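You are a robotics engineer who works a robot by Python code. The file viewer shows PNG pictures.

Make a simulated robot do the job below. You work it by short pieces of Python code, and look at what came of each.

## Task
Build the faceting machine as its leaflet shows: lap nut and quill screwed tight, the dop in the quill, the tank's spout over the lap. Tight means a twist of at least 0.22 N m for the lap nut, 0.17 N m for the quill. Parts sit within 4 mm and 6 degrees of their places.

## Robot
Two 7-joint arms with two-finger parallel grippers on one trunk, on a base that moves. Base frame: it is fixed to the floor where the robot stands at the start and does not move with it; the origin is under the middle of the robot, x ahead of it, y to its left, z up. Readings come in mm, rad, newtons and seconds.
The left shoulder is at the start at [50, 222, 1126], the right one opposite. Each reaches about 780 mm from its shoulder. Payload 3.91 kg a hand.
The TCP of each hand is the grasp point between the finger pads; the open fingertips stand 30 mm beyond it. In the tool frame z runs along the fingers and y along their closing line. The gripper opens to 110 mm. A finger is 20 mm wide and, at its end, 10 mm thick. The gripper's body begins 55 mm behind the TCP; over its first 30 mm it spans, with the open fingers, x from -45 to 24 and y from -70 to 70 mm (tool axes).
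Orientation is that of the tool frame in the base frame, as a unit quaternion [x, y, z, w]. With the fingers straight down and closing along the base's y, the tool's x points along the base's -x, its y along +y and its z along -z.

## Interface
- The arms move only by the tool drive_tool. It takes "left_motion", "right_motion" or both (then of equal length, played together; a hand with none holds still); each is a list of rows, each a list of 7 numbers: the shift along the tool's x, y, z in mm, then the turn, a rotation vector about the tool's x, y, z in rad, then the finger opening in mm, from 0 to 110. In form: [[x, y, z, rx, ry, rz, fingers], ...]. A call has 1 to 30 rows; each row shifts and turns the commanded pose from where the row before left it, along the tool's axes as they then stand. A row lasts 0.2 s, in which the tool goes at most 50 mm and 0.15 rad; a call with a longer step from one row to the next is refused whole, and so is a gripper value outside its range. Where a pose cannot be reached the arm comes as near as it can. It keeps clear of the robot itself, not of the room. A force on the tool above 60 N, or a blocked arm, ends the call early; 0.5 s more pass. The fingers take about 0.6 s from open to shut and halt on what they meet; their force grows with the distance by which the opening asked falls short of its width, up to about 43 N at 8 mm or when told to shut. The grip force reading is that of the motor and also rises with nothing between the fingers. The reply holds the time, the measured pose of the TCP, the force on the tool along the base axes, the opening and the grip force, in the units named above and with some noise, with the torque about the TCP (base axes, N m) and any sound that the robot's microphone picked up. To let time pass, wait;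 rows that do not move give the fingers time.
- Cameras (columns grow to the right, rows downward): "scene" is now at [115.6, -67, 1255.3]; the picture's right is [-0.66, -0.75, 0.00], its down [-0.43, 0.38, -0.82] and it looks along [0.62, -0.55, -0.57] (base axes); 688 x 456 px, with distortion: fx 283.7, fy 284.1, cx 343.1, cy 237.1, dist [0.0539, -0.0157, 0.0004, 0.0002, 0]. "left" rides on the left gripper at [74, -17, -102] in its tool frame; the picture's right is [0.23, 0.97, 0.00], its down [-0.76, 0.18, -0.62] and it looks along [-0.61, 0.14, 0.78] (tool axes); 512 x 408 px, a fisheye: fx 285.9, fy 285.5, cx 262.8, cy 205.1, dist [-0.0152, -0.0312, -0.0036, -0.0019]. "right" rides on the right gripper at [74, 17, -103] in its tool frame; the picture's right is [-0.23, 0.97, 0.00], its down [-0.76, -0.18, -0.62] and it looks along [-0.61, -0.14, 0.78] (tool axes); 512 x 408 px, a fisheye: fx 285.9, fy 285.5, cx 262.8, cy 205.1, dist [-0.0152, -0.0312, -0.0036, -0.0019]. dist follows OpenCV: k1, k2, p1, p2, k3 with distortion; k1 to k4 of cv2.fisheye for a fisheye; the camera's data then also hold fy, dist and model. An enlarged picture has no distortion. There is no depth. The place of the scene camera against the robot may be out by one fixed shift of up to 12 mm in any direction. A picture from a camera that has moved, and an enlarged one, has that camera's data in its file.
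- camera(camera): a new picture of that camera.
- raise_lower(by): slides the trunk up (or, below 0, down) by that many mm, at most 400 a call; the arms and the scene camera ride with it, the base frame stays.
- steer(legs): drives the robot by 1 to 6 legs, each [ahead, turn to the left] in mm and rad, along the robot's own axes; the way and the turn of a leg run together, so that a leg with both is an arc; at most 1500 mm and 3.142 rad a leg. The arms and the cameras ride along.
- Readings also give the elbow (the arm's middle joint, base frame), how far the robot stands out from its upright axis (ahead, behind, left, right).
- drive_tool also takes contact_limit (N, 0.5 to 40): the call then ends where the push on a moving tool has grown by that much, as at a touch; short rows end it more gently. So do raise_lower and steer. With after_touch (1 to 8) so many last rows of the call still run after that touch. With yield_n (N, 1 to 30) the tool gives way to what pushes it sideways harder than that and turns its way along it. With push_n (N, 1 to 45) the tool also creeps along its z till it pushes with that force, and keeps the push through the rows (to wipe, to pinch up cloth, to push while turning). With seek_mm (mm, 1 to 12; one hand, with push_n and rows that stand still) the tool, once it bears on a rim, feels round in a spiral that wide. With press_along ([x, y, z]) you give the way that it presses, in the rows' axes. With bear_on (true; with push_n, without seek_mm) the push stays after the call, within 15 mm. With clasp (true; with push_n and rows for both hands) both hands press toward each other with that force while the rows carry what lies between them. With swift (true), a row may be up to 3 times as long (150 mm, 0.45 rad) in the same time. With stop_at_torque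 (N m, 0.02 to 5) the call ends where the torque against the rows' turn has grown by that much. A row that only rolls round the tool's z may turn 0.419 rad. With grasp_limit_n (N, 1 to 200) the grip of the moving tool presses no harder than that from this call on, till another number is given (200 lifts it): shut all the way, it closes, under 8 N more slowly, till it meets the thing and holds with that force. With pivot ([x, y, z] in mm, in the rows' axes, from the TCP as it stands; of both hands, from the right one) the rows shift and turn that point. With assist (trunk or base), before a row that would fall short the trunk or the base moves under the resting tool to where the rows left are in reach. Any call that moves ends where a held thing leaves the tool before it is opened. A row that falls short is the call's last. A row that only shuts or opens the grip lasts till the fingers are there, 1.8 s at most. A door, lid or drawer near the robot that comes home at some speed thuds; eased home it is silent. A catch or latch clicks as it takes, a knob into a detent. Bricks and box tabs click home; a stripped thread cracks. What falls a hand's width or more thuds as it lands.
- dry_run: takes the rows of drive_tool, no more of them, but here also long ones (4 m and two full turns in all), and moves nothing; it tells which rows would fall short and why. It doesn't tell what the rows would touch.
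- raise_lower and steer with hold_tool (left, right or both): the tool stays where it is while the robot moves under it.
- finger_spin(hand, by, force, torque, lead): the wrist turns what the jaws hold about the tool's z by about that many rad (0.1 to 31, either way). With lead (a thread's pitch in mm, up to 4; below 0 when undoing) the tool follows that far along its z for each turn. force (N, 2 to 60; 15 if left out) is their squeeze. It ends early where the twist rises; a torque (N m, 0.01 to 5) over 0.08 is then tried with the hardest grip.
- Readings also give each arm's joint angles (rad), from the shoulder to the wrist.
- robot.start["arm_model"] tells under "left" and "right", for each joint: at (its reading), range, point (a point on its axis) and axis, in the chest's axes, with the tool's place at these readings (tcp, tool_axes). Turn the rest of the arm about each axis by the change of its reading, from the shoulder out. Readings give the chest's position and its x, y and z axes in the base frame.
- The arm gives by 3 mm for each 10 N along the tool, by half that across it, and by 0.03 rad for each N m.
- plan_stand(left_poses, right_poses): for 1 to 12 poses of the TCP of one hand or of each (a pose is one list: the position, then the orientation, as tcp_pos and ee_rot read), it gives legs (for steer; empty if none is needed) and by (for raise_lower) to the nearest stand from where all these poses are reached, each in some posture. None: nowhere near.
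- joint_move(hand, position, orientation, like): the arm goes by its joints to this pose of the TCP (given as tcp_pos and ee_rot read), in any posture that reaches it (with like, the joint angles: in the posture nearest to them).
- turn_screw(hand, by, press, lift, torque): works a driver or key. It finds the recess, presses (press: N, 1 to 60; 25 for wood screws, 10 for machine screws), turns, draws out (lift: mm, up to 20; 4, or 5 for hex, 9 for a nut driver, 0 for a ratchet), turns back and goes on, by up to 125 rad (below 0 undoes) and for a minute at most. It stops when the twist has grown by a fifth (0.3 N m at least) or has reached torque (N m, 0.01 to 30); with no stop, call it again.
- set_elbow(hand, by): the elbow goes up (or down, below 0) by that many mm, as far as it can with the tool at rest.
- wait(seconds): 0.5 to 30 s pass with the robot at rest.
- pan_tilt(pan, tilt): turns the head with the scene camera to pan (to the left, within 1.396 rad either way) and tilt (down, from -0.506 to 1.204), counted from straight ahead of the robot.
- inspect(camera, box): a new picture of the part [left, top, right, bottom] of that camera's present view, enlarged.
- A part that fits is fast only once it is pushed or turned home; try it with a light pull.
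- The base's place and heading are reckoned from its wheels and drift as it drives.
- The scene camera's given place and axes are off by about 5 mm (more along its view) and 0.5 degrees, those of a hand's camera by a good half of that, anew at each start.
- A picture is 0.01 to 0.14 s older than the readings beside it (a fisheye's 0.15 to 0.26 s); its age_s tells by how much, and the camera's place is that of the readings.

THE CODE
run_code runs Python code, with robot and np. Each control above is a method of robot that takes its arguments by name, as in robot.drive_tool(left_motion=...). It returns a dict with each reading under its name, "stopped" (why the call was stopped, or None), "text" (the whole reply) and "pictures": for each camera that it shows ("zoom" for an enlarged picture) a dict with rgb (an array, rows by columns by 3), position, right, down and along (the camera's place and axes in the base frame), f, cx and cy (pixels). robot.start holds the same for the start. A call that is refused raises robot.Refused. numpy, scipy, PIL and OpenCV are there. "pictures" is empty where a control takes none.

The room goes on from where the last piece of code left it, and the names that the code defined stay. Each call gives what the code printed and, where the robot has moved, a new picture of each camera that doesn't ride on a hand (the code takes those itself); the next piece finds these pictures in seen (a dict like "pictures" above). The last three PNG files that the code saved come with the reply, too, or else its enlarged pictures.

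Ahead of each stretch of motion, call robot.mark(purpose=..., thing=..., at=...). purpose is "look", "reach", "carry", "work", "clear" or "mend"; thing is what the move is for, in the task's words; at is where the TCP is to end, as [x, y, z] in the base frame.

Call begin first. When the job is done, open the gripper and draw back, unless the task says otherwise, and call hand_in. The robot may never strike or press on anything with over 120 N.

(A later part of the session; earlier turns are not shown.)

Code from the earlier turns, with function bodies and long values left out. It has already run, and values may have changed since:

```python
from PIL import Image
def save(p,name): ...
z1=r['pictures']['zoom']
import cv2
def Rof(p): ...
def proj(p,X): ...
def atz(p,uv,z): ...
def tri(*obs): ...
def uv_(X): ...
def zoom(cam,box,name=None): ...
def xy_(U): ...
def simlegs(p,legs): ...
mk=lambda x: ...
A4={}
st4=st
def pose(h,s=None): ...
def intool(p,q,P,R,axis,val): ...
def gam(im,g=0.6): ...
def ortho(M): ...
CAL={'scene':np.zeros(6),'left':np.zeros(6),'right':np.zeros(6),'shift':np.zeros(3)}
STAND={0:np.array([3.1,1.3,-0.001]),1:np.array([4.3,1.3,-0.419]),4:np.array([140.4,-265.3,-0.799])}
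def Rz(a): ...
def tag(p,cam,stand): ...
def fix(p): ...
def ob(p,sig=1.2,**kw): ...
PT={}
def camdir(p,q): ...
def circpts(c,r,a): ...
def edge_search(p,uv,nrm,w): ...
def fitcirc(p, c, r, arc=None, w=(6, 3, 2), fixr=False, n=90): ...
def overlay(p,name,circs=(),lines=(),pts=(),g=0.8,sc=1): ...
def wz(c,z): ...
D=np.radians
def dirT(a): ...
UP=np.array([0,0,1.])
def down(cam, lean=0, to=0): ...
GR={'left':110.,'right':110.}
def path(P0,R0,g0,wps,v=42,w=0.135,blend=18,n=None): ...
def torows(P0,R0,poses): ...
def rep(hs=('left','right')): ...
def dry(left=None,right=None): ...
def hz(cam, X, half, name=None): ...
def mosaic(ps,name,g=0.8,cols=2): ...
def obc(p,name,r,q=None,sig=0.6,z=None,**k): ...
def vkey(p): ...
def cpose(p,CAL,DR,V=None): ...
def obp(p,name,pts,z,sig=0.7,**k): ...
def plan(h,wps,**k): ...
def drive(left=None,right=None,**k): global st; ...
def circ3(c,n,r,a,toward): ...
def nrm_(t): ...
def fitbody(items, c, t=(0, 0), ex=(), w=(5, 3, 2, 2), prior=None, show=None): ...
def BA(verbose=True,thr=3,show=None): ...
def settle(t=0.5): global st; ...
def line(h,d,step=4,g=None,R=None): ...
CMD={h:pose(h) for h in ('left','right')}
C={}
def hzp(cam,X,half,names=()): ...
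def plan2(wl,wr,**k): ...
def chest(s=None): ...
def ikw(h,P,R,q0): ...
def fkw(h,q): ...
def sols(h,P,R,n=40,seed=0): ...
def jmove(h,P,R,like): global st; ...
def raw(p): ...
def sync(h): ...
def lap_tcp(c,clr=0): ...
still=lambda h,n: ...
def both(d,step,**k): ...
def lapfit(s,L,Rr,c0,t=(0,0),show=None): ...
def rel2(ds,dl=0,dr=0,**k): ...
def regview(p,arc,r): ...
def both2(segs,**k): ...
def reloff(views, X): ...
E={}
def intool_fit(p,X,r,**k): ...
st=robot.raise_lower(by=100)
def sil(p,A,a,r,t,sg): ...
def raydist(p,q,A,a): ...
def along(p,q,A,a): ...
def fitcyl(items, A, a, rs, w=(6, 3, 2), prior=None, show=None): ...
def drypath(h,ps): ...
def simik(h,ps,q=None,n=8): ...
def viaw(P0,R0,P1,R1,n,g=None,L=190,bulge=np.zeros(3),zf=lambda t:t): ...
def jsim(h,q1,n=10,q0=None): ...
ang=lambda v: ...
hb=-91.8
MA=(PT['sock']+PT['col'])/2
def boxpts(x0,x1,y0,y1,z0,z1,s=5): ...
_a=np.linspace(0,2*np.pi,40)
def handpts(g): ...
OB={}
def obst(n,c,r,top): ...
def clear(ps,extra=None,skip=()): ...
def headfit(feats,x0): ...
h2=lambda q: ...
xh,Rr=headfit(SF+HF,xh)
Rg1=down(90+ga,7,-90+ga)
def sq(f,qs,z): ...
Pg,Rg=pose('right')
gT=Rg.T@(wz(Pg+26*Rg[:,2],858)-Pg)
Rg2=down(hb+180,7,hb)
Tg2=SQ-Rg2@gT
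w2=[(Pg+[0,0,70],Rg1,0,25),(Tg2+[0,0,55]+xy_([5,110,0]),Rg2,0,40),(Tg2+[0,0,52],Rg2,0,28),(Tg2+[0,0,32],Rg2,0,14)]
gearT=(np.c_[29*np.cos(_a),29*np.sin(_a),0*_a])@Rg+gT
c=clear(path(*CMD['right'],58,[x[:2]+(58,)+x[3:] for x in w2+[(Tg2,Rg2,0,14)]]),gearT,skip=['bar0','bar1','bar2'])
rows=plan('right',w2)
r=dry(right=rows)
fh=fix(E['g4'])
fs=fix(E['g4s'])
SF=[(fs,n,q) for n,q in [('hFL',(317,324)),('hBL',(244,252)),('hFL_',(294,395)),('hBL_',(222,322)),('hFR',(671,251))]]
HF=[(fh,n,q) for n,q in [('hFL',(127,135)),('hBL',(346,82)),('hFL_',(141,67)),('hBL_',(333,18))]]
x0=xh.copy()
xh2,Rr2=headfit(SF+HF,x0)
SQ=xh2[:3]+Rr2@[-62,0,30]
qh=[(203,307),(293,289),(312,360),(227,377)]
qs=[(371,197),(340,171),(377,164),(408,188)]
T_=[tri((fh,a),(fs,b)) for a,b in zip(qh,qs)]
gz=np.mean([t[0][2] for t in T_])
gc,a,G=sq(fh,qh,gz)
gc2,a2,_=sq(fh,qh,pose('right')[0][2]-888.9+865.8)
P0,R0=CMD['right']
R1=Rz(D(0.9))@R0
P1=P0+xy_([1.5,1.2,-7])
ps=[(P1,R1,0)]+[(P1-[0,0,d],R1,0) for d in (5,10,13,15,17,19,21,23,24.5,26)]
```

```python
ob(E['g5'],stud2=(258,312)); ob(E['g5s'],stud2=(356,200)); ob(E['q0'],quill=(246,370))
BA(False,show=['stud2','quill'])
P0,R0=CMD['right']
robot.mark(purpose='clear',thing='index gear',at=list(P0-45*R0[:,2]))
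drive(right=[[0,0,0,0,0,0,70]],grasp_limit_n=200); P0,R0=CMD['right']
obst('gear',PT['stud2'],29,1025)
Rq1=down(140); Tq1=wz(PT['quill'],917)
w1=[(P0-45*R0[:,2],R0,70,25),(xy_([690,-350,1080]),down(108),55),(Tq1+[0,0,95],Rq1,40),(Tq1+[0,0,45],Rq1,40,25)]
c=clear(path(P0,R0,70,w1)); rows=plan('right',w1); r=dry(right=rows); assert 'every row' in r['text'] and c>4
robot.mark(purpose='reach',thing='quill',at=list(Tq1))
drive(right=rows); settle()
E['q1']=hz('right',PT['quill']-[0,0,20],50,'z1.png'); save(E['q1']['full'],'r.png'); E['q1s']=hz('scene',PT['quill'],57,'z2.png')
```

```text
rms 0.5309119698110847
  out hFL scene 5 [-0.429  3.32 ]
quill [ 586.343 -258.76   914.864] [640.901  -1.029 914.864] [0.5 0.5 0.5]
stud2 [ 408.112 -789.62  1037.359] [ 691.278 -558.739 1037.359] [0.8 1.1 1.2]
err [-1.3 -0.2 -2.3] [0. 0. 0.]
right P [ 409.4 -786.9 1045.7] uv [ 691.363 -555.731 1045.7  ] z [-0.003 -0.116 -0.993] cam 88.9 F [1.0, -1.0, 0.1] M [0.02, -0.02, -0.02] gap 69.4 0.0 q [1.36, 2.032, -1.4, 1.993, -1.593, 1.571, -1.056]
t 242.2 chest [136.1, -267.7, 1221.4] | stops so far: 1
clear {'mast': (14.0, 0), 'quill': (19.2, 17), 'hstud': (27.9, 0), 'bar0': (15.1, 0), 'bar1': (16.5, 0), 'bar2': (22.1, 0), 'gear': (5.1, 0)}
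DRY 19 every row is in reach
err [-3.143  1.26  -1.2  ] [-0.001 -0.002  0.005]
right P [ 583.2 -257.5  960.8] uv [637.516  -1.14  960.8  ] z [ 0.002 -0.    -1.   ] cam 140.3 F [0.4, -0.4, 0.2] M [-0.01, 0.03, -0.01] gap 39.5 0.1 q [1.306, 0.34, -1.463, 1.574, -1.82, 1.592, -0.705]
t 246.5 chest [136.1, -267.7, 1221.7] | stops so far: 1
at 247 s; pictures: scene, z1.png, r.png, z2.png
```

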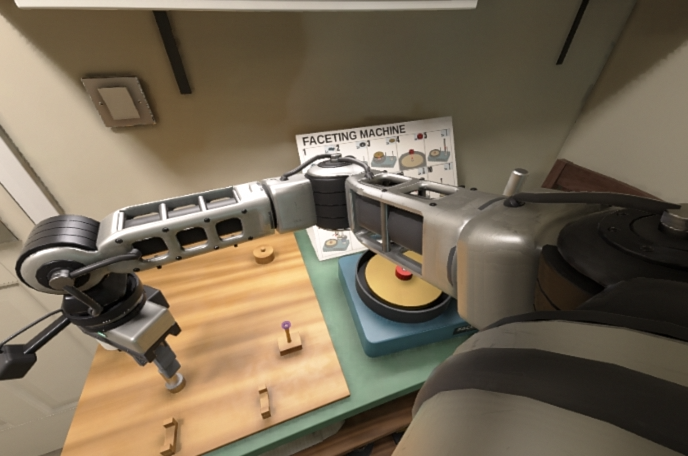

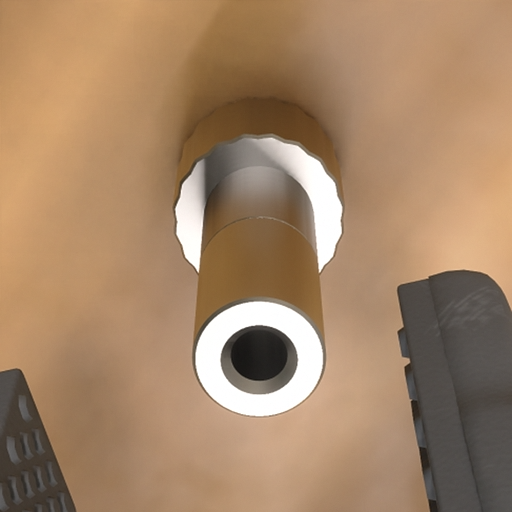

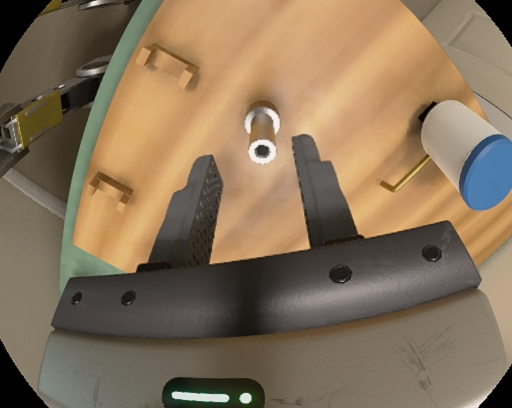

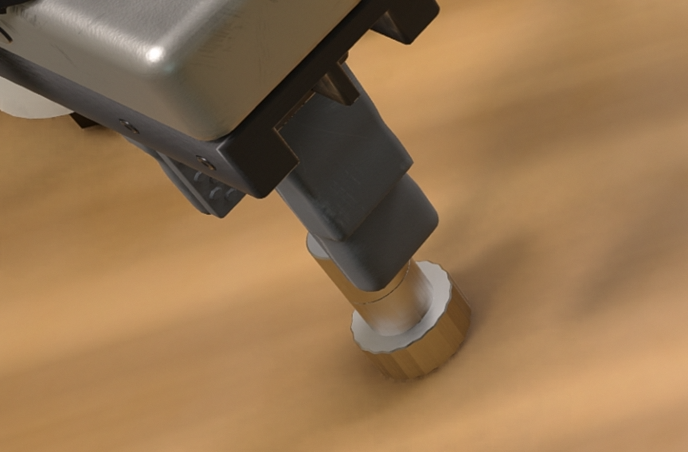

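```python
E['tk2']=hz('right',xy_([755,80,900]),70,'z3.png')
c=intool_fit(E['q1'],atz(raw(E['q1']),(259,360),PT['quill'][2]),4.7,w=(4,2,2))
ob(E['q1'],quill=proj(raw(E['q1']),c)[0])
def psync(h,k=0.8): CMD[h]=(CMD[h][0]+k*(pose(h)[0]-CMD[h][0]),CMD[h][1])
psync('right'); Tq1=wz((c*2+PT['quill'])/3,917)
drive(right=plan('right',[(Tq1+[0,0,30],Rq1,36,15),(Tq1,Rq1,30,16)])); settle()
E['q2']=hz('right',PT['quill']-[0,0,18],62,'z1.png')
c=intool_fit(E['q2'],c,4.7,w=(14,6,2))
P,R=pose('right'); ck=intool_fit(E['q2'],wz(c,872),12.5,arc=[(-100,100)],w=(10,5,2))
```

```text
circle [642.529  -2.693 914.864] 4.67 0.01 in tool [-4.502  1.871 45.846] cam in tool [ 70.82   19.89  -98.432]
err [ 0.309 -1.587 -0.9  ] [-0.001  0.003  0.005]
right P [ 587.2 -261.8  916.1] uv [642.908  -3.467 916.1  ] z [-0.002 -0.002 -1.   ] cam 140.3 F [-0.7, 0.2, -0.3] M [-0.01, -0.01, 0.02] gap 30.7 0.0 q [1.239, 0.335, -1.508, 1.518, -1.881, 1.508, -0.738]
t 248.2 chest [136.1, -267.7, 1221.7] | stops so far: 1
circle [642.906  -1.677 914.864] 4.67 0.04 in tool [1.144 1.603 1.432] cam in tool [ 72.796  20.496 -98.138]
circle [642.687  -1.444 872.   ] 12.01 0.65 in tool [ 1.435  1.76  44.296] cam in tool [ 72.796  20.496 -98.138]
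at 249 s; pictures: scene, z3.png, z1.png
```

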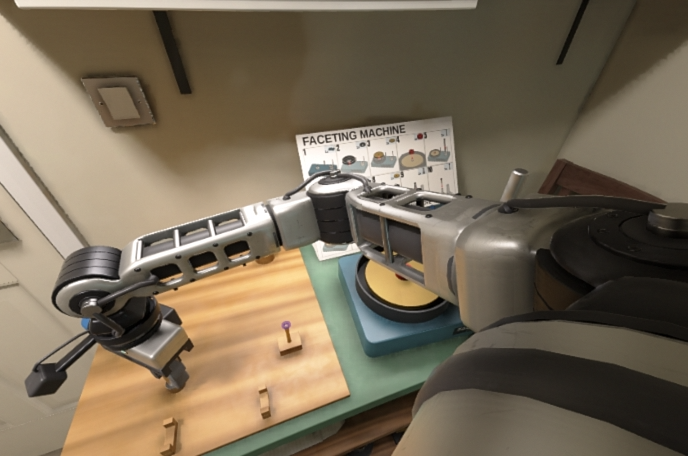

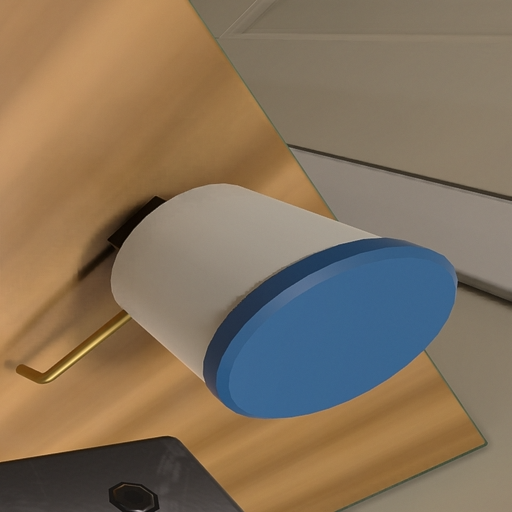

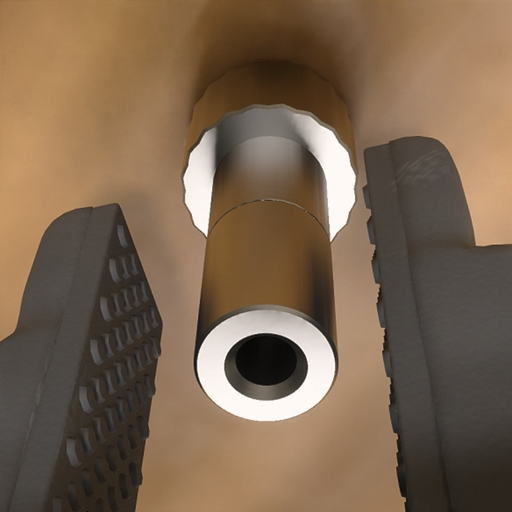

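```python
o_,R_=cpose(A4['Rf1'],CAL,{k:np.zeros(3) for k in STAND}); P,R=pose('right',st4); CT=(R.T@(o_-P),R.T@R_); print(CT[0])
def totool(f,X): return CT[0]+CT[1]@(Rof(f).T@(X-f['position']))
t1=totool(raw(E['q2']),c); print(t1,totool(raw(E['q2']),ck)); assert np.abs(t1[:2]).max()<1.5
drive(right=[[float(t1[0]),float(t1[1]),0,0,0,0,24],[0,0,0,0,0,0,0]],grasp_limit_n=30); assert 12<st['right_finger_gap']<18
Pg,Rg=pose('right'); S2=PT['stud2']; Rq2=down(180); Tq2=wz(S2,Pg[2]-858+1024.4)
w2=[(Pg+[0,0,60],Rq1,0,25),(Tq2+[0,0,45]+xy_([0,120,0]),down(172),0,40),(Tq2+[0,0,42],Rq2,0,28),(Tq2+[0,0,24],Rq2,0,14)]
qT=np.c_[12.5*np.cos(_a),12.5*np.sin(_a),0*_a+58]
c_=clear(path(*CMD['right'],16,[x[:2]+(16,)+x[3:] for x in w2]),qT,skip=['quill']); rows=plan('right',w2); r=dry(right=rows); assert 'every row' in r['text'] and c_>5
robot.mark(purpose='carry',thing='quill',at=list(Tq2))
drive(right=rows); settle(); rep(['right'])
E['q3']=hz('right',S2+[0,0,25],62,'z1.png'); E['q3s']=hz('scene',S2+[0,0,20],57,'z2.png')
```

```text
[ 71.114  20.318 -97.687]
[-0.263  1.394  2.075] [ 0.148  1.526 44.938]
err [-0.457 -0.969 -0.3  ] [-0.001  0.003  0.004]
right P [ 587.8 -260.8  916.7] uv [643.055  -2.31  916.7  ] z [-0.002 -0.002 -1.   ] cam 140.2 F [0.3, -0.4, -0.2] M [0.0, 0.03, -0.03] gap 15.7 27.9 q [1.239, 0.332, -1.508, 1.511, -1.88, 1.508, -0.744]
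t 249.8 chest [136.1, -267.7, 1221.7] | stops so far: 1
clear {'mast': (25.5, 20), 'bush': (30.7, 20), 'hstud': (12.9, 20), 'bar0': (33.1, 20), 'bar1': (33.1, 20), 'bar2': (33.1, 20), 'gear': (24.1, 20)}
DRY 22 every row is in reach
err [ 2.188 -1.68   0.3  ] [-0.002  0.002  0.003]
right P [ 410.3 -791.3 1107.4] uv [ 693.957 -559.397 1107.4  ] z [-0.002 -0.002 -1.   ] cam -179.8 F [-0.2, -0.7, -1.5] M [0.01, 0.0, 0.0] gap 15.7 27.4 q [1.443, 2.039, -1.253, 1.899, -1.45, 1.745, -2.737]
t 254.7 chest [136.4, -269.1, 1225.2] | stops so far: 1
right P [ 409.7 -790.9 1108.1] uv [ 693.247 -559.272 1108.1  ] z [-0.002 -0.    -1.   ] cam -179.9 F [0.3, -0.1, -0.9] M [-0.03, 0.02, 0.02] gap 15.7 27.4 q [1.443, 2.037, -1.25, 1.897, -1.449, 1.749, -2.737]
t 255.2 chest [136.3, -269.1, 1225.2] | stops so far: 1
at 255 s; pictures: scene, z1.png, z2.png
```

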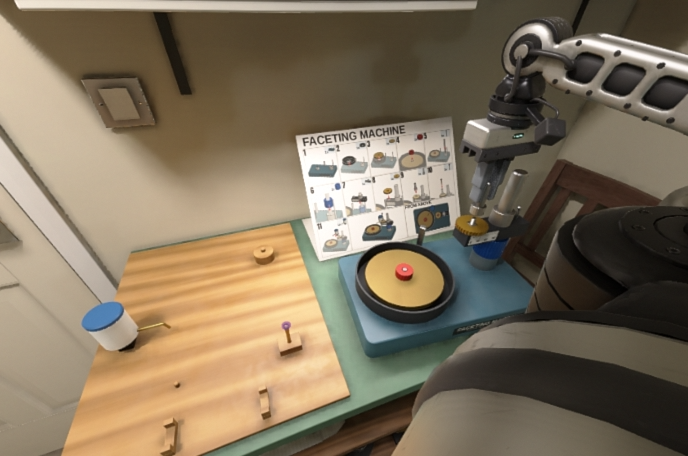

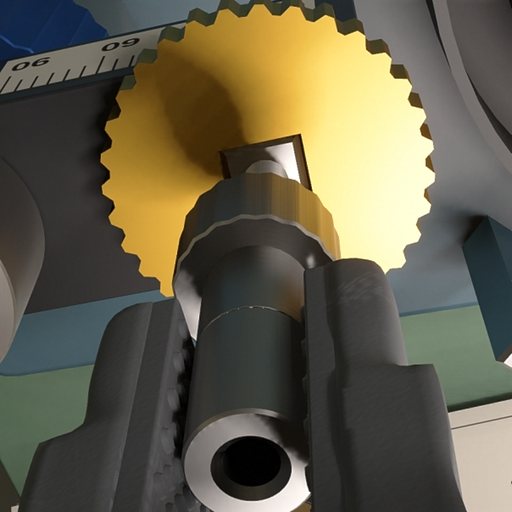

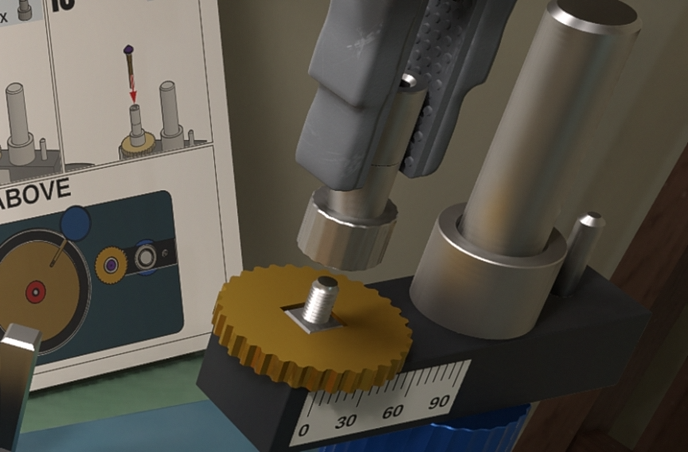

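```python
fh=fix(E['q3']); fs=fix(E['q3s']); zb_=pose('right')[0][2]-Pg[2]+858
g_=fitcirc(fh,wz(S2,1024.4),27.8,arc=[(-140,140)],w=(9,6,5)); print('gear hand',uv_(g_[0]),g_[1:])
a_,b_=atz(fh,(220,149),1024.4),atz(fh,(301,133),1024.4); gq=(a_+b_)/2+7.4*dirT(-1.2); print('by square',uv_(gq),np.linalg.norm(a_-b_))
k_=fitcirc(fh,wz(pose('right')[0],zb_+14),12,arc=[(-80,50)],fixr=True,w=(6,3,2)); print('knob hand',uv_(k_[0]),k_[1:])
t_=fitcirc(fh,atz(fh,(251,468),zb_+56.9),4.67,w=(4,2)); print('top hand',uv_(t_[0]),t_[1:],totool(fh,t_[0]))
s_=atz(fs,(328,281),1037.4); print('stud scene',uv_(s_))
b2=fitcirc(fs,atz(fs,(341,246),zb_),12.2,arc=[(-85,85)],fixr=True,w=(6,3,2)); print('foot scene',uv_(b2[0]),b2[1:],'perp',(b2[0]-s_)@np.cross(UP,(lambda d:d/np.linalg.norm(d))(wz(s_-fs['position'],0))),uv_(s_-fs['position']))
overlay(fs,'z2.png',[b2[:2]]);overlay(fh,'z1.png',[g_[:2],k_[:2]]);
```

```text
gear hand [ 692.089 -558.407 1024.4  ] (np.float64(28.25042251225541), 1.78865721973265)
by square [ 692.987 -557.693 1024.4  ] 14.07957971802223
knob hand [ 693.703 -559.718 1063.4  ] (12, 0.5339525303778441)
top hand [ 694.155 -559.502 1106.3  ] (np.float64(4.6550918432146915), 0.022489054137009204) [ 0.144 -0.35   2.143]
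stud scene [ 691.228 -559.191 1037.4  ]
foot scene [ 691.664 -559.465 1049.4  ] (12.2, 0.23435737737315893) perp 0.13576156498614395 [ 341.466 -370.46  -306.563]
at 255 s; pictures: z2.png, z1.png
```

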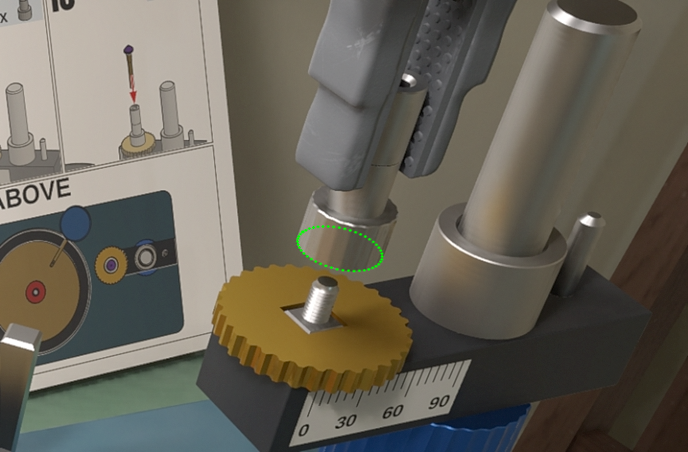

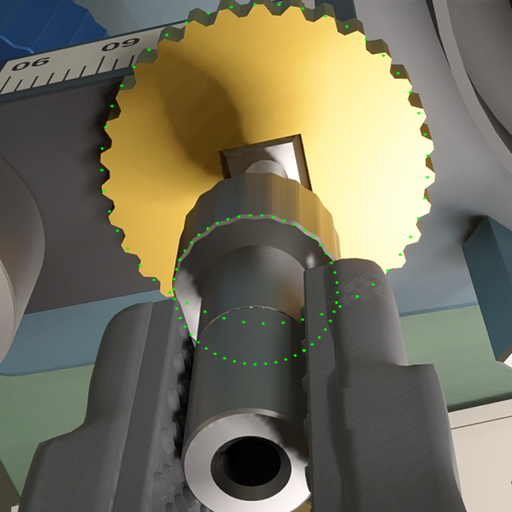

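```python
drive(right=line('right',xy_([-1.1,1.1,-7]),11)+line('right',[0,0,-18],1.8),contact_limit=4); settle(); rep(['right'])
E['q4']=hz('right',S2+[0,0,10],62,'z1.png'); E['q4s']=hz('scene',S2+[0,0,10],57,'z2.png'); print('foot z',pose('right')[0][2]-Pg[2]+858)
```

```text
right P [ 408.5 -789.7 1088.7] uv [ 691.666 -558.656 1088.7  ] z [-0.002 -0.002 -1.   ] cam -179.8 F [-1.1, -0.2, 0.5] M [-0.02, 0.04, 0.02] gap 15.6 27.4 q [1.428, 2.051, -1.311, 1.92, -1.464, 1.676, -2.735]
t 257.9 chest [136.3, -269.0, 1225.2] | stops so far: 1 | stopped in row 10 (right hand): the force on the tool changed by as much as was asked; the commanded pose now lies on the row's line, as far along as the tool got
right P [ 408.5 -789.8 1088.7] uv [ 691.706 -558.748 1088.7  ] z [-0.002 -0.002 -1.   ] cam -179.8 F [0.3, -0.5, -0.2] M [-0.03, 0.02, 0.02] gap 15.6 28.2 q [1.428, 2.051, -1.311, 1.92, -1.464, 1.676, -2.735]
t 258.4 chest [136.3, -269.0, 1225.2] | stops so far: 1
foot z 1030.0
at 258 s; pictures: scene, z1.png, z2.png
```

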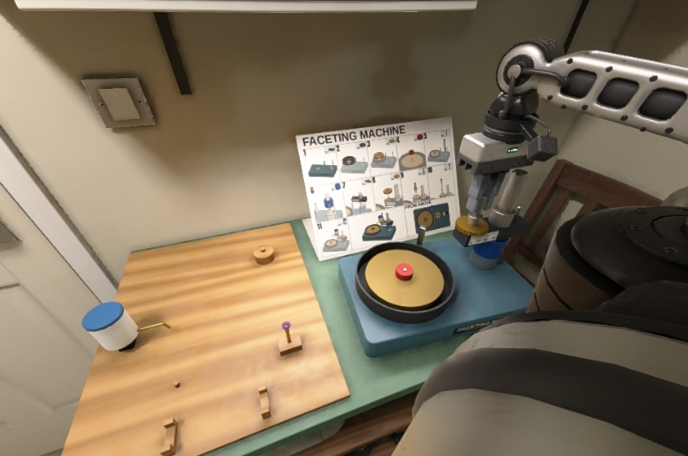

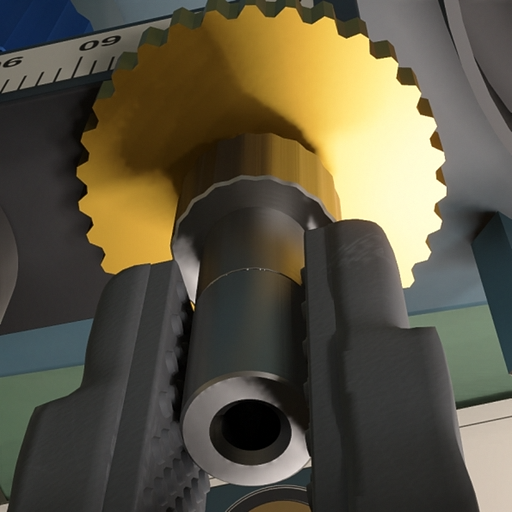

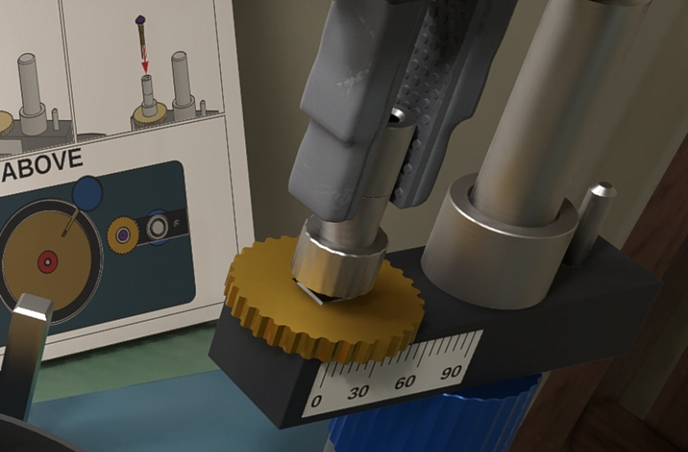

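```python
robot.mark(purpose='work',thing='quill',at=list(Tq2))
rows=[[0,0,0,0,0,a,0] for a in [0.15,0.3]+[0.41]*11+[0.3,0.15]]; r=dry(right=rows); assert 'every row' in r['text']
drive(right=rows,push_n=4,stop_at_torque=0.25); settle(); rep(['right'])
E['q5s']=hz('scene',S2+[0,0,10],57,'z2.png')
def footz(p):
    f=fix(p); c,r,e=fitcirc(f,wz(S2,1029),12.2,arc=[(-80,80)],fixr=True,w=(9,4,2)); b,_,_=fitcirc(f,wz(MA,1016),18.8,arc=[(-80,80)],fixr=True,w=(5,3,2))
    d=wz(S2-f['position'],0); k=(f['position'][2]-1029)/np.linalg.norm(d); d/=np.linalg.norm(d); print('foot z',1029+((c-S2)@d-(b-MA)@d)*k,e)
footz(E['q4s']); footz(E['q5s'])
```

```text
DRY 15 every row is in reach
right P [ 409.8 -787.9 1086.8] uv [ 692.132 -556.485 1086.8  ] z [ 0.003 -0.008 -1.   ] cam -129.7 F [2.2, -1.0, 2.7] M [-0.08, -0.03, 0.04] gap 15.6 28.0 q [0.827, 2.185, -1.044, 1.929, -1.234, 1.332, 2.604]
t 262.1 chest [136.5, -268.8, 1225.2] | stops so far: 1
right P [ 409.9 -787.8 1086.7] uv [ 692.183 -556.354 1086.7  ] z [ 0.002 -0.009 -1.   ] cam -129.7 F [1.3, -0.9, 2.3] M [-0.07, 0.01, -0.01] gap 15.6 27.4 q [0.826, 2.183, -1.042, 1.927, -1.236, 1.333, 2.606]
t 262.6 chest [136.3, -268.8, 1225.3] | stops so far: 1
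foot z 1028.191296529768 0.25415252337534366
foot z 1027.1411327583905 0.225483566089705
at 263 s; pictures: scene, z2.png
```

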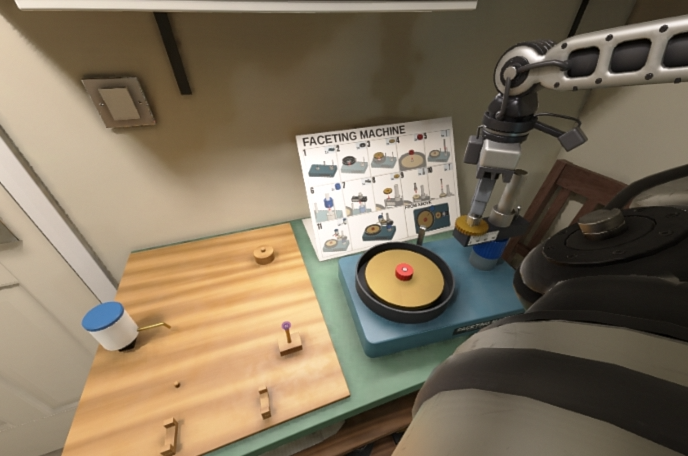

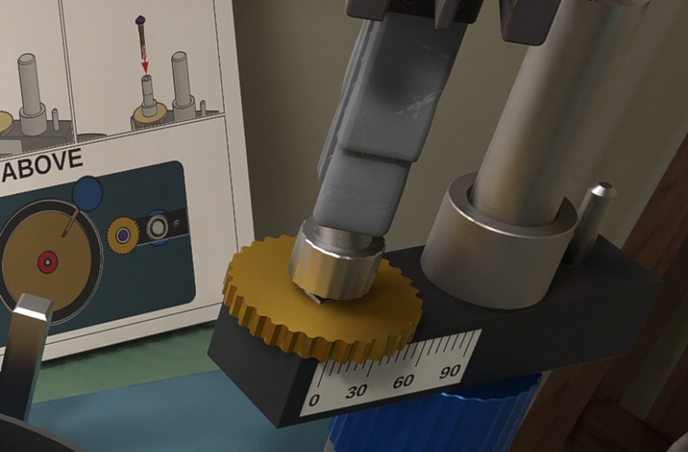

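```python
robot.mark(purpose='work',thing='quill',at=list(Tq2))
drive(right=[[0,0,0,0,0,0,0]],grasp_limit_n=200)
st=robot.finger_spin(hand='right',by=28,force=20,torque=0.26,lead=1.25); rep(['right']); settle(); sync('right'); GR['right']=st['right_finger_gap']
E['q6s']=hz('scene',S2+[0,0,20],57,'z2.png'); E['q6']=hz('right',S2+[0,0,18],66,'z1.png')
```

```text
err [ 0.1  0.1 -0.1] [-0.     0.002 -0.   ]
right P [ 409.9 -787.8 1086.7] uv [ 692.183 -556.354 1086.7  ] z [ 0.002 -0.009 -1.   ] cam -129.7 F [1.6, -0.1, 3.5] M [-0.06, 0.02, 0.0] gap 15.6 27.8 q [0.826, 2.183, -1.042, 1.927, -1.236, 1.333, 2.606]
t 262.9 chest [136.3, -268.8, 1225.3] | stops so far: 1
right P [ 409.2 -789.3 1080.7] uv [ 692.146 -558.008 1080.7  ] z [ 0.006 -0.001 -1.   ] cam -178.0 F [-0.1, 1.2, 0.2] M [0.02, -0.01, -0.01] gap 25.6 0.0 q [0.012, 2.559, -0.993, 1.929, -0.463, 0.763, 2.906]
t 323.7 chest [136.2, -267.3, 1225.4] | stops so far: 1 | fingers rolled: 20.019 | strokes: 13
at 324 s; pictures: scene, z2.png, z1.png
```

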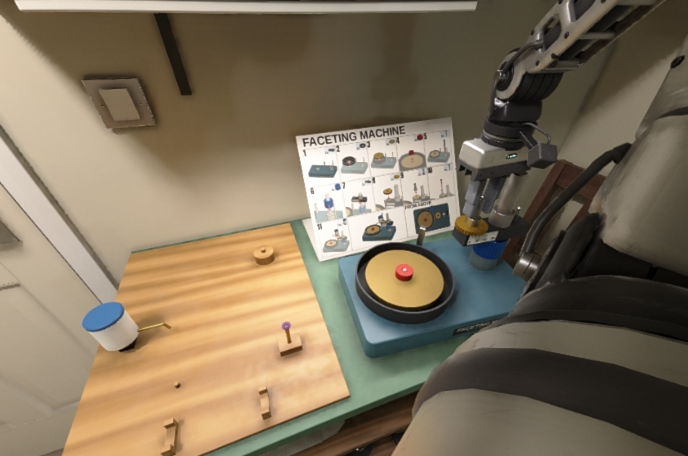

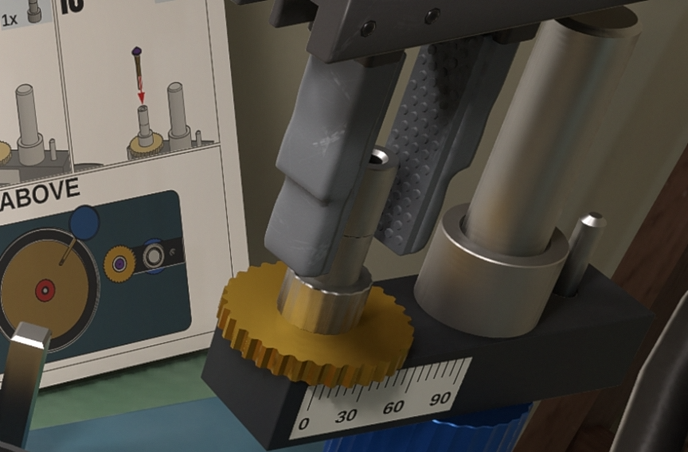

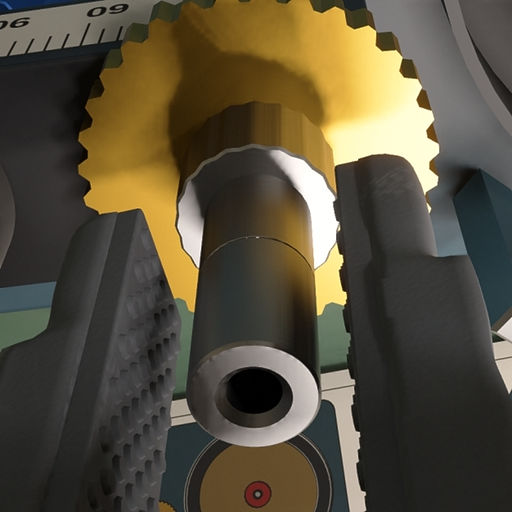

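```python
footz(E['q6s'])
rows=[[0,0,-0.15,0,0,-a,26] for a in [0.15,0.3]+[0.41]*7+[0.3,0.15]]; r=dry(right=rows); assert 'every row' in r['text']
drive(right=rows)
st=robot.finger_spin(hand='right',by=8,force=25,torque=0.26,lead=1.25); rep(['right']); settle(); sync('right'); GR['right']=st['right_finger_gap']
E['q7s']=hz('scene',S2+[0,0,20],57,'z2.png'); E['q7']=hz('right',S2+[0,0,18],66,'z1.png'); footz(E['q7s'])
```

```text
foot z 1028.4579871835133 0.6709796069283704
DRY 11 every row is in reach
err [ 0.313 -0.802 -0.65 ] [0.002 0.004 0.007]
right P [ 409.4 -790.3 1081.7] uv [ 692.731 -558.843 1081.7  ] z [ 0.003  0.002 -1.   ] cam 38.4 F [-0.1, 0.9, -0.5] M [0.01, 0.0, 0.0] gap 25.6 0.1 q [0.761, 2.208, -1.042, 1.922, -1.194, 1.271, -0.361]
t 326.7 chest [135.3, -268.9, 1224.5] | stops so far: 1
right P [ 414.  -791.  1081.9] uv [ 697.224 -557.634 1081.9  ] z [-0.003 -0.005 -1.   ] cam 12.8 F [0.1, -0.4, 0.4] M [0.01, 0.06, -0.03] gap 25.5 0.1 q [0.62, 2.238, -0.988, 1.908, -1.126, 1.197, 0.058]
t 342.9 chest [135.3, -268.9, 1224.5] | stops so far: 1 | fingers rolled: 3.508 | strokes: 4 | stopped: the twist at the wrist rose to the torque asked for
foot z 1025.5254417692634 0.2835266914242449
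at 343 s; pictures: scene, z2.png, z1.png
```

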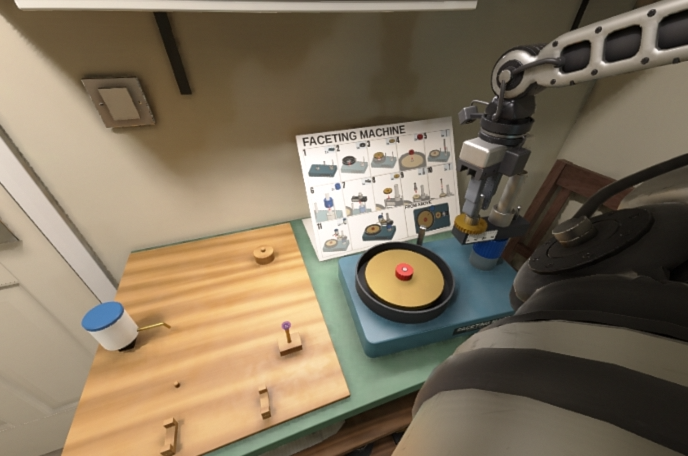

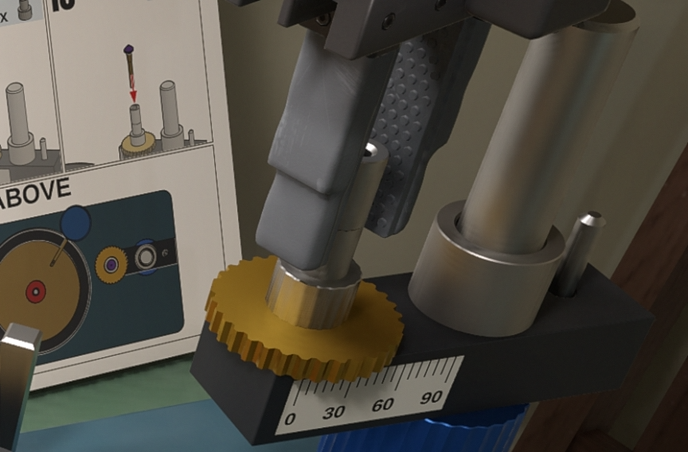

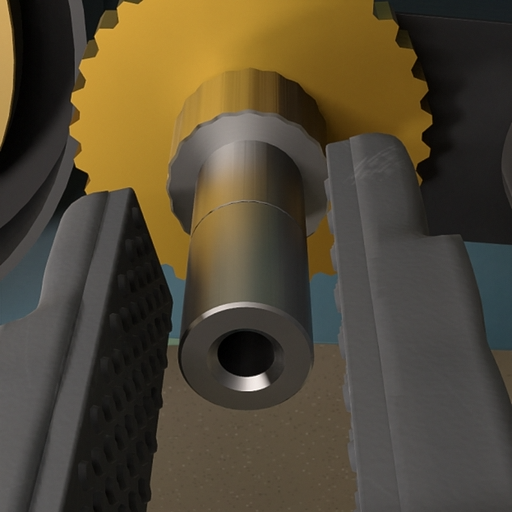

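```python
fs=fix(E['q7s'])
SF=[(fs,n,q) for n,q in [('hFL_',(254,445)),('hBL_',(190,370)),('hFR',(654,316))]]
E['hd']=hz('scene',wz(MA,1015)+20*dirT(90),57); Image.fromarray(cv2.resize(gam(E['hd']['rgb'],0.55),None,fx=2,fy=2,interpolation=cv2.INTER_CUBIC)).save('z2.png')
save(E['q7']['full'],'r.png')
# machine's own direction from its edges in earlier pictures
fR=fix(C['R']); 
for nm,f,qs,z in [('R back',fix(C['R1']),[(340,259),(510,253)],906.5),('s4 label',fix(A4['mach']),[],0)]:
    if qs: G=[atz(f,q,z) for q in qs]; print(nm,ang(G[0]-G[1]))
E['mb']=hz('scene',xy_([640,-450,900]),95,'z3.png')
c=intool_fit(E['q7'],atz(raw(E['q7']),(246,356),1081),4.67,w=(4,2))
```

```text
R back -95.4374498105607
circle [ 694.36  -557.416 1081.   ] 4.72 0.12 in tool [-2.542 -0.895  0.905] cam in tool [ 70.382  19.352 -98.025]
at 343 s; pictures: z2.png, r.png, z3.png
```

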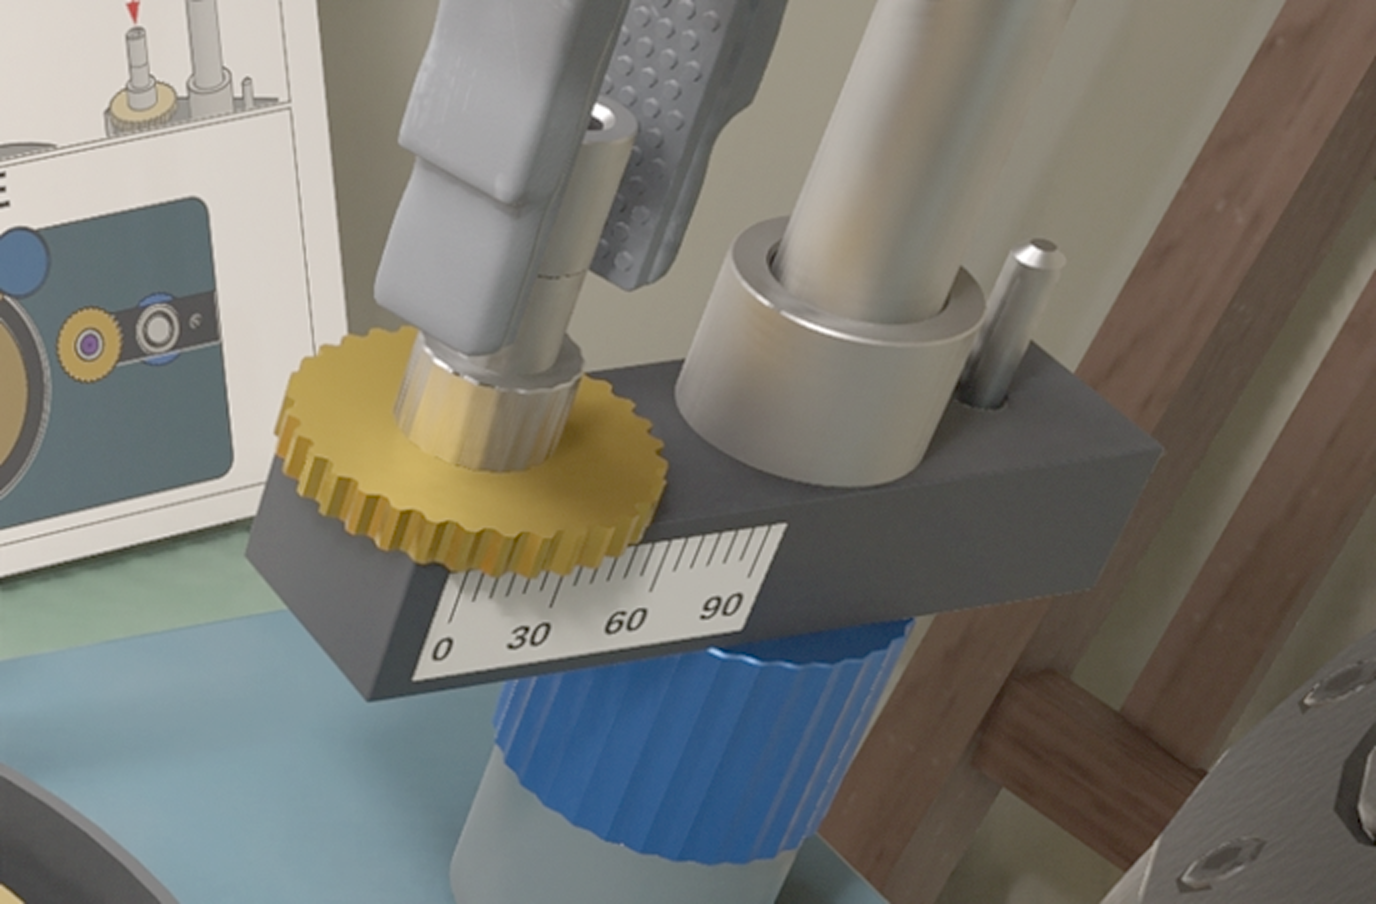

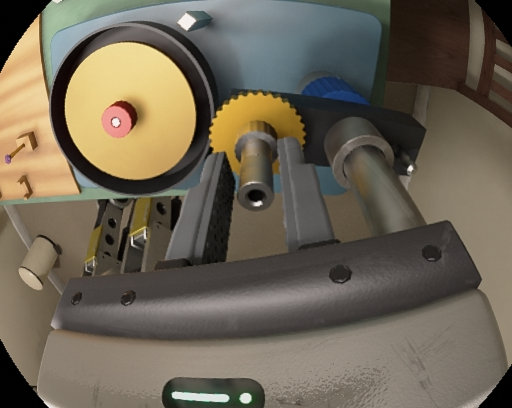

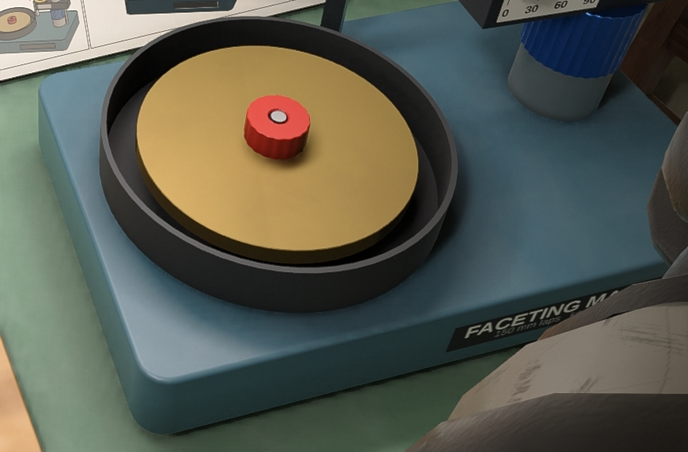

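```python
f=fix(E['mb']); 
for nm,qs in [('front',[(175,377),(660,264)]),('back',[(60,73),(470,12)]),('left',[(139,368),(41,92)])]:
    G=[atz(f,q,906) for q in qs]; print(nm,ang(G[1]-G[0]),uv_(G[0]),uv_(G[1]))
fd=fix(E['hd'])
G=[atz(fd,h2(q),986.5) for q in [(371,701),(1092,589)]]; print('bar bottom',ang(G[1]-G[0]),np.linalg.norm(G[1]-G[0]))
SF=[(fd,n,h2(q)) for n,q in [('hFL_',(371,701)),('hBL_',(245,554)),('hFR',(1162,446)),('hFR_',(1092,589))]]
ff=fix(E['q7']['full']); HF=[(ff,'hBR',(425,128))]
headfit(SF+HF,xh2);
print('quill dir',ang(MA-c), 'rod dir',ang(PT['rod']-MA))
```

```text
front -94.06223475213605 [ 583.395 -324.439  906.   ] [ 564.726 -587.31   906.   ]
back -95.73948397805907 [ 797.512 -338.837  906.   ] [ 769.383 -618.702  906.   ]
left -3.6509611074047874 [ 592.925 -310.2    906.   ] [ 784.94  -322.452  906.   ]
bar bottom -95.50722962689692 134.69838318238803
bore bottom [ 688.749 -619.108  987.073] off [ 0.427  1.61  23.397] up [ 0.734 -0.762] yaw -94.85645044395868 h 29.20710284943179 [ 0.3 -0.6 -0.5  0.7  0.   0.4 -0.3 -0.2  1.5  0.8]
quill dir -95.44941658567646 rod dir -91.47403596190395
at 343 s; pictures: none, as the robot has not moved
```

```python
QT=c.copy()
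g=PT['gem']; print(uv_(g))
for nm,p,qs in [('z1',z1,[(492,169),(492,179),(492,200),(492,229)]),('R4',C['R4'],[(222,144),(266,167),(302,184)]),('L4',C['L4'],[(326,124),(303,180),(276,251)]),('s1',E['s1'],[(513,388),(501,335),(493,291)])]:
    print(nm,[(round(919+along(fix(p),q,wz(g,919),UP),1),round(raydist(fix(p),q,g,UP),1)) for q in qs])
f=fix(C['L4']); print([(round(919+along(f,q,wz(g,919),UP),1),round(raydist(f,q,g,UP),1)) for q in [(310,120),(346,131),(292,168),(327,181),(272,207),(317,219)]])
E['d0']=hz('scene',g-[0,0,25],57,'z1.png')
zoom('scene',[355,205,412,245],'z2.png'); zoom('scene',[408,160,465,200],'z3.png');
```

```text
[ 653.023 -185.422  918.819]
z1 [(np.float64(926.9), np.float64(0.0)), (np.float64(918.2), np.float64(0.1)), (np.float64(899.4), np.float64(0.4)), (np.float64(872.4), np.float64(0.8))]
R4 [(np.float64(872.8), np.float64(1.8)), (np.float64(899.7), np.float64(0.6)), (np.float64(918.8), np.float64(0.3))]
L4 [(np.float64(875.8), np.float64(1.6)), (np.float64(896.1), np.float64(0.7)), (np.float64(918.6), np.float64(0.0))]
s1 [(np.float64(869.5), np.float64(0.1)), (np.float64(897.1), np.float64(0.1)), (np.float64(918.4), np.float64(0.3))]
[(np.float64(876.3), np.float64(1.3)), (np.float64(876.1), np.float64(5.4)), (np.float64(893.6), np.float64(1.7)), (np.float64(894.2), np.float64(4.7)), (np.float64(907.0), np.float64(2.8)), (np.float64(906.4), np.float64(4.9))]
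at 343 s; pictures: z1.png, z2.png, z3.png
```

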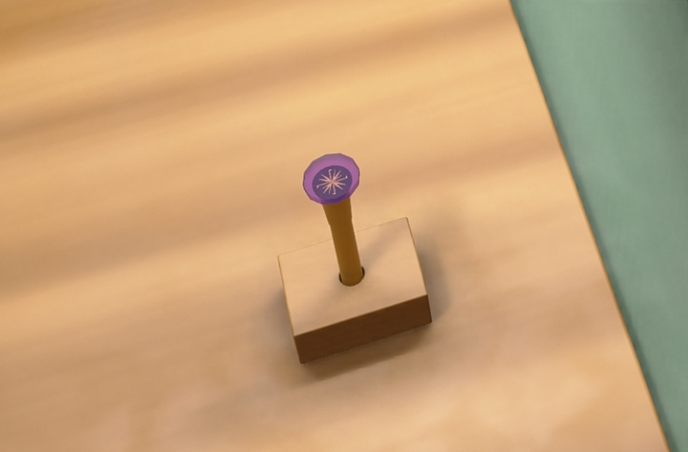

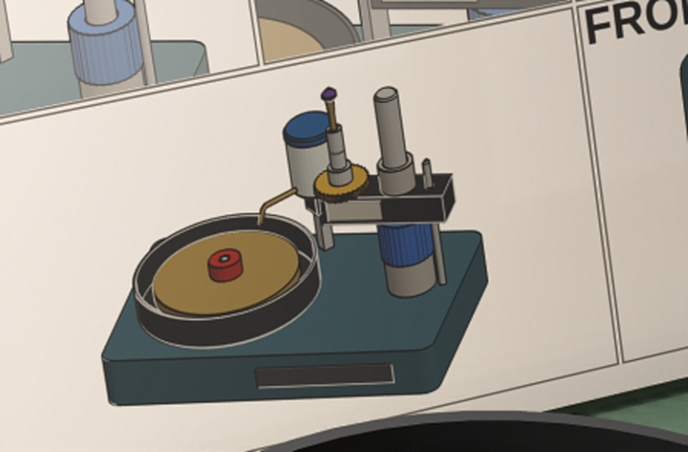

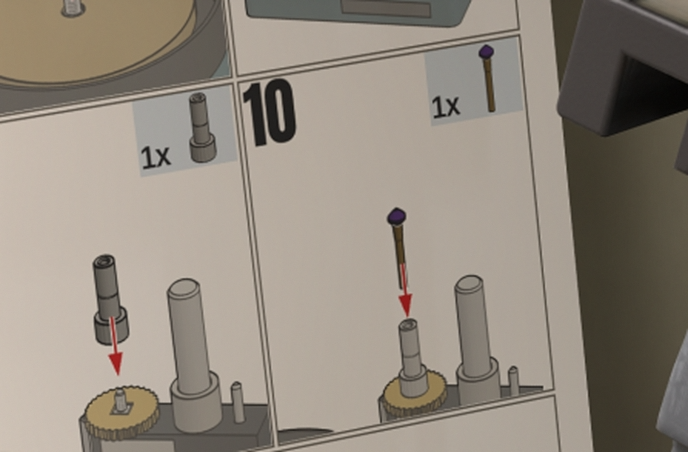

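```python
OB.pop('quill'); obst('quill',QT,8,1081.5); obst('knob',QT,12.5,1039)
ld=42; Rd1=down(90,ld,-90)
def dop_tcp(c,z,R,to): return wz(c,z)+6.5*dirT(to)-R@[-10,0,30]
Td1=dop_tcp(g,895.8,Rd1,-90)
P0,R0=CMD['right']
w1=[(P0+[0,0,50],R0,26,22),(xy_([690,-400,1100]),down(60,10,-90),26),(Td1+[0,0,85]-14*dirT(-90),down(90,34,-90),26),(Td1+[0,0,22]-20*dirT(-90),Rd1,26,25)]
c_=clear(path(P0,R0,26,w1)); rows=plan('right',w1); r=dry(right=rows)
Td2=dop_tcp(QT,895.8+1081-882,Rd1,-90)
ps=[(x[0],x[1]) for x in w1]+[(Td1,Rd1),(Td1+[0,0,45],Rd1),(xy_([690,-400,1110]),down(90,15,-90)),(Td2+[0,0,50],Rd1),(Td2,Rd1)]; drypath('right',ps); simik('right',ps);
```

```text
clear {'mast': (20.4, 0), 'dop': (10.7, 18), 'bush': (24.0, 0), 'hstud': (21.7, 0), 'gear': (33.3, 0), 'quill': (4.0, 1), 'knob': (19.4, 0)}
DRY 20 every row is in reach
DRY 9 right hand would fall short: row 8, 9 (row 8: joint 6 at its end (1 is at the shoulder); short by 145.0 mm and 0.454 rad; another posture of the arm reaches the last pose; with assist the robot looks for a place from which the rows are in reach)
[ 0.628  2.288 -0.871  1.866 -1.054  1.333  0.028] 0.0 elbow [ 420. -611. 1381.] wrist [ 698. -557. 1322.]
[ 0.167  2.008 -0.188  2.167 -1.304  1.478 -0.032] 0.0 elbow [ 522. -594. 1349.] wrist [ 690. -367. 1287.]
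[-1.122  2.536  0.907  1.95  -1.292  1.464  0.106] 0.308 elbow [ 668. -377. 1324.] wrist [ 656. -119. 1193.]
[-1.122  2.536  0.764  1.982 -1.344  1.313  0.105] 0.541 elbow [ 668. -378. 1321.] wrist [ 658. -141. 1156.]
[-1.122  2.536  0.686  2.    -1.375  1.25   0.107] 0.53 elbow [ 669. -379. 1320.] wrist [ 658. -155. 1138.]
[-1.122  2.536  0.793  1.977 -1.327  1.409  0.106] 0.433 elbow [ 668. -378. 1322.] wrist [ 658. -137. 1163.]
[-0.433  1.62   0.666  2.161 -1.516  1.975 -0.446] 0.0 elbow [ 558. -603. 1243.] wrist [ 690. -351. 1294.]
[ 0.436  2.025 -0.431  2.121 -1.69   1.947 -0.775] 0.0 elbow [ 492. -611. 1344.] wrist [ 694. -409. 1302.]
[ 0.401  1.971 -0.545  2.154 -1.773  1.86  -0.683] 0.0 elbow [ 504. -612. 1329.] wrist [ 694. -409. 1252.]
at 343 s; pictures: scene
```

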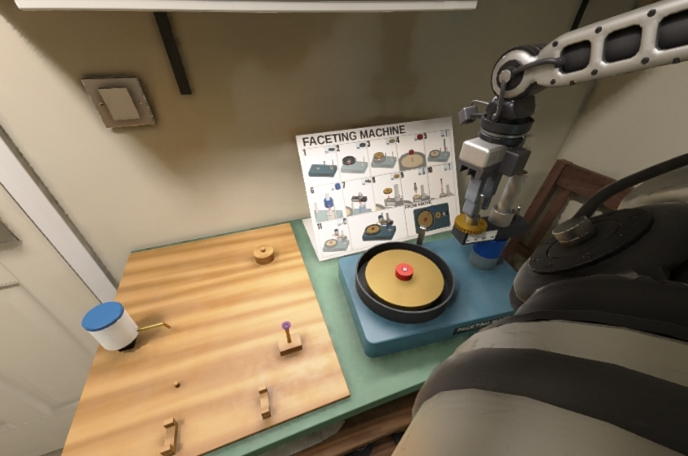

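```python
def armclear(qs):
    best={}
    for i,q in enumerate(qs):
        pts=fkw('right',q)[2]; t=np.linspace(0,1,15)[:,None]; W=np.vstack([pts[1]+(pts[3]-pts[1])*t,pts[3]+(pts[5]-pts[3])*t])
        for n,(c,r,top) in OB.items():
            dr=np.linalg.norm(W[:,:2]-c,axis=1)-r; dz=W[:,2]-top; d=np.where((dr>0)&(dz>0),np.hypot(dr,dz),np.maximum(dr,dz)).min()-62
            if d<best.get(n,(1e9,))[0]: best[n]=(round(float(d),1),i)
    print('arm',{k:v for k,v in best.items() if v[0]<60}); return min(v[0] for v in best.values())
def jcheck(q0,q1,g,extra=None,skip=(),n=16):
    qs=[q0+(q1-q0)*t for t in np.linspace(0,1,n+1)]; ps=[fkw('right',q)[:2]+(g,) for q in qs]
    print([uv_(p[0]).round().tolist() for p in ps[::2]]); return min(clear(ps,extra,skip),armclear(qs))
Hd=Td1+[0,0,105]-20*dirT(-90); RHd=down(90,30,-90)
for nm,P,R in (('high',Hd,RHd),('pick',Td1,Rd1),('hover',Td2+[0,0,55],Rd1)):
    print(nm)
    for o in sorted([o for o in sols('right',P,R,80) if o[0][5]>0 and o[0][2]<0],key=lambda o:o[2][2]): print(o[0],round(o[1],2),o[2])
```

```text
high
[ 1.536  0.512 -1.669  1.73  -1.523  1.977  0.192] 0.03 [ 684.016 -334.825 1213.216]
[ 1.551  0.511 -1.688  1.731 -1.512  1.963  0.193] 0.04 [ 684.097 -334.394 1216.868]
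[ 2.012  0.317 -2.296  1.73  -1.129  1.501  0.073] 0.27 [ 656.048 -293.434 1335.267]
pick
[ 1.323  0.405 -1.803  1.526 -1.694  1.964  0.144] 0.04 [ 671.574 -308.336 1151.051]
[ 1.35   0.399 -1.84   1.525 -1.667  1.939  0.147] 0.07 [ 672.697 -305.854 1157.436]
[ 1.719  0.176 -2.408  1.524 -1.226  1.511  0.092] 0.16 [ 660.958 -244.615 1253.4  ]
hover
[ 0.456  2.011 -0.423  2.116 -1.695  1.977 -0.787] 0.03 [ 492.418 -612.929 1339.764]
[ 0.457  2.012 -0.425  2.116 -1.694  1.977 -0.787] 0.03 [ 492.271 -612.962 1339.826]
[ 0.416  2.05  -0.413  2.116 -1.669  1.934 -0.781] 0.07 [ 490.313 -608.446 1350.928]
[ 0.076  2.533 -0.473  2.116 -1.376  1.391 -0.807] 0.03 [ 475.67  -512.823 1464.08 ]
at 343 s; pictures: none, as the robot has not moved
```

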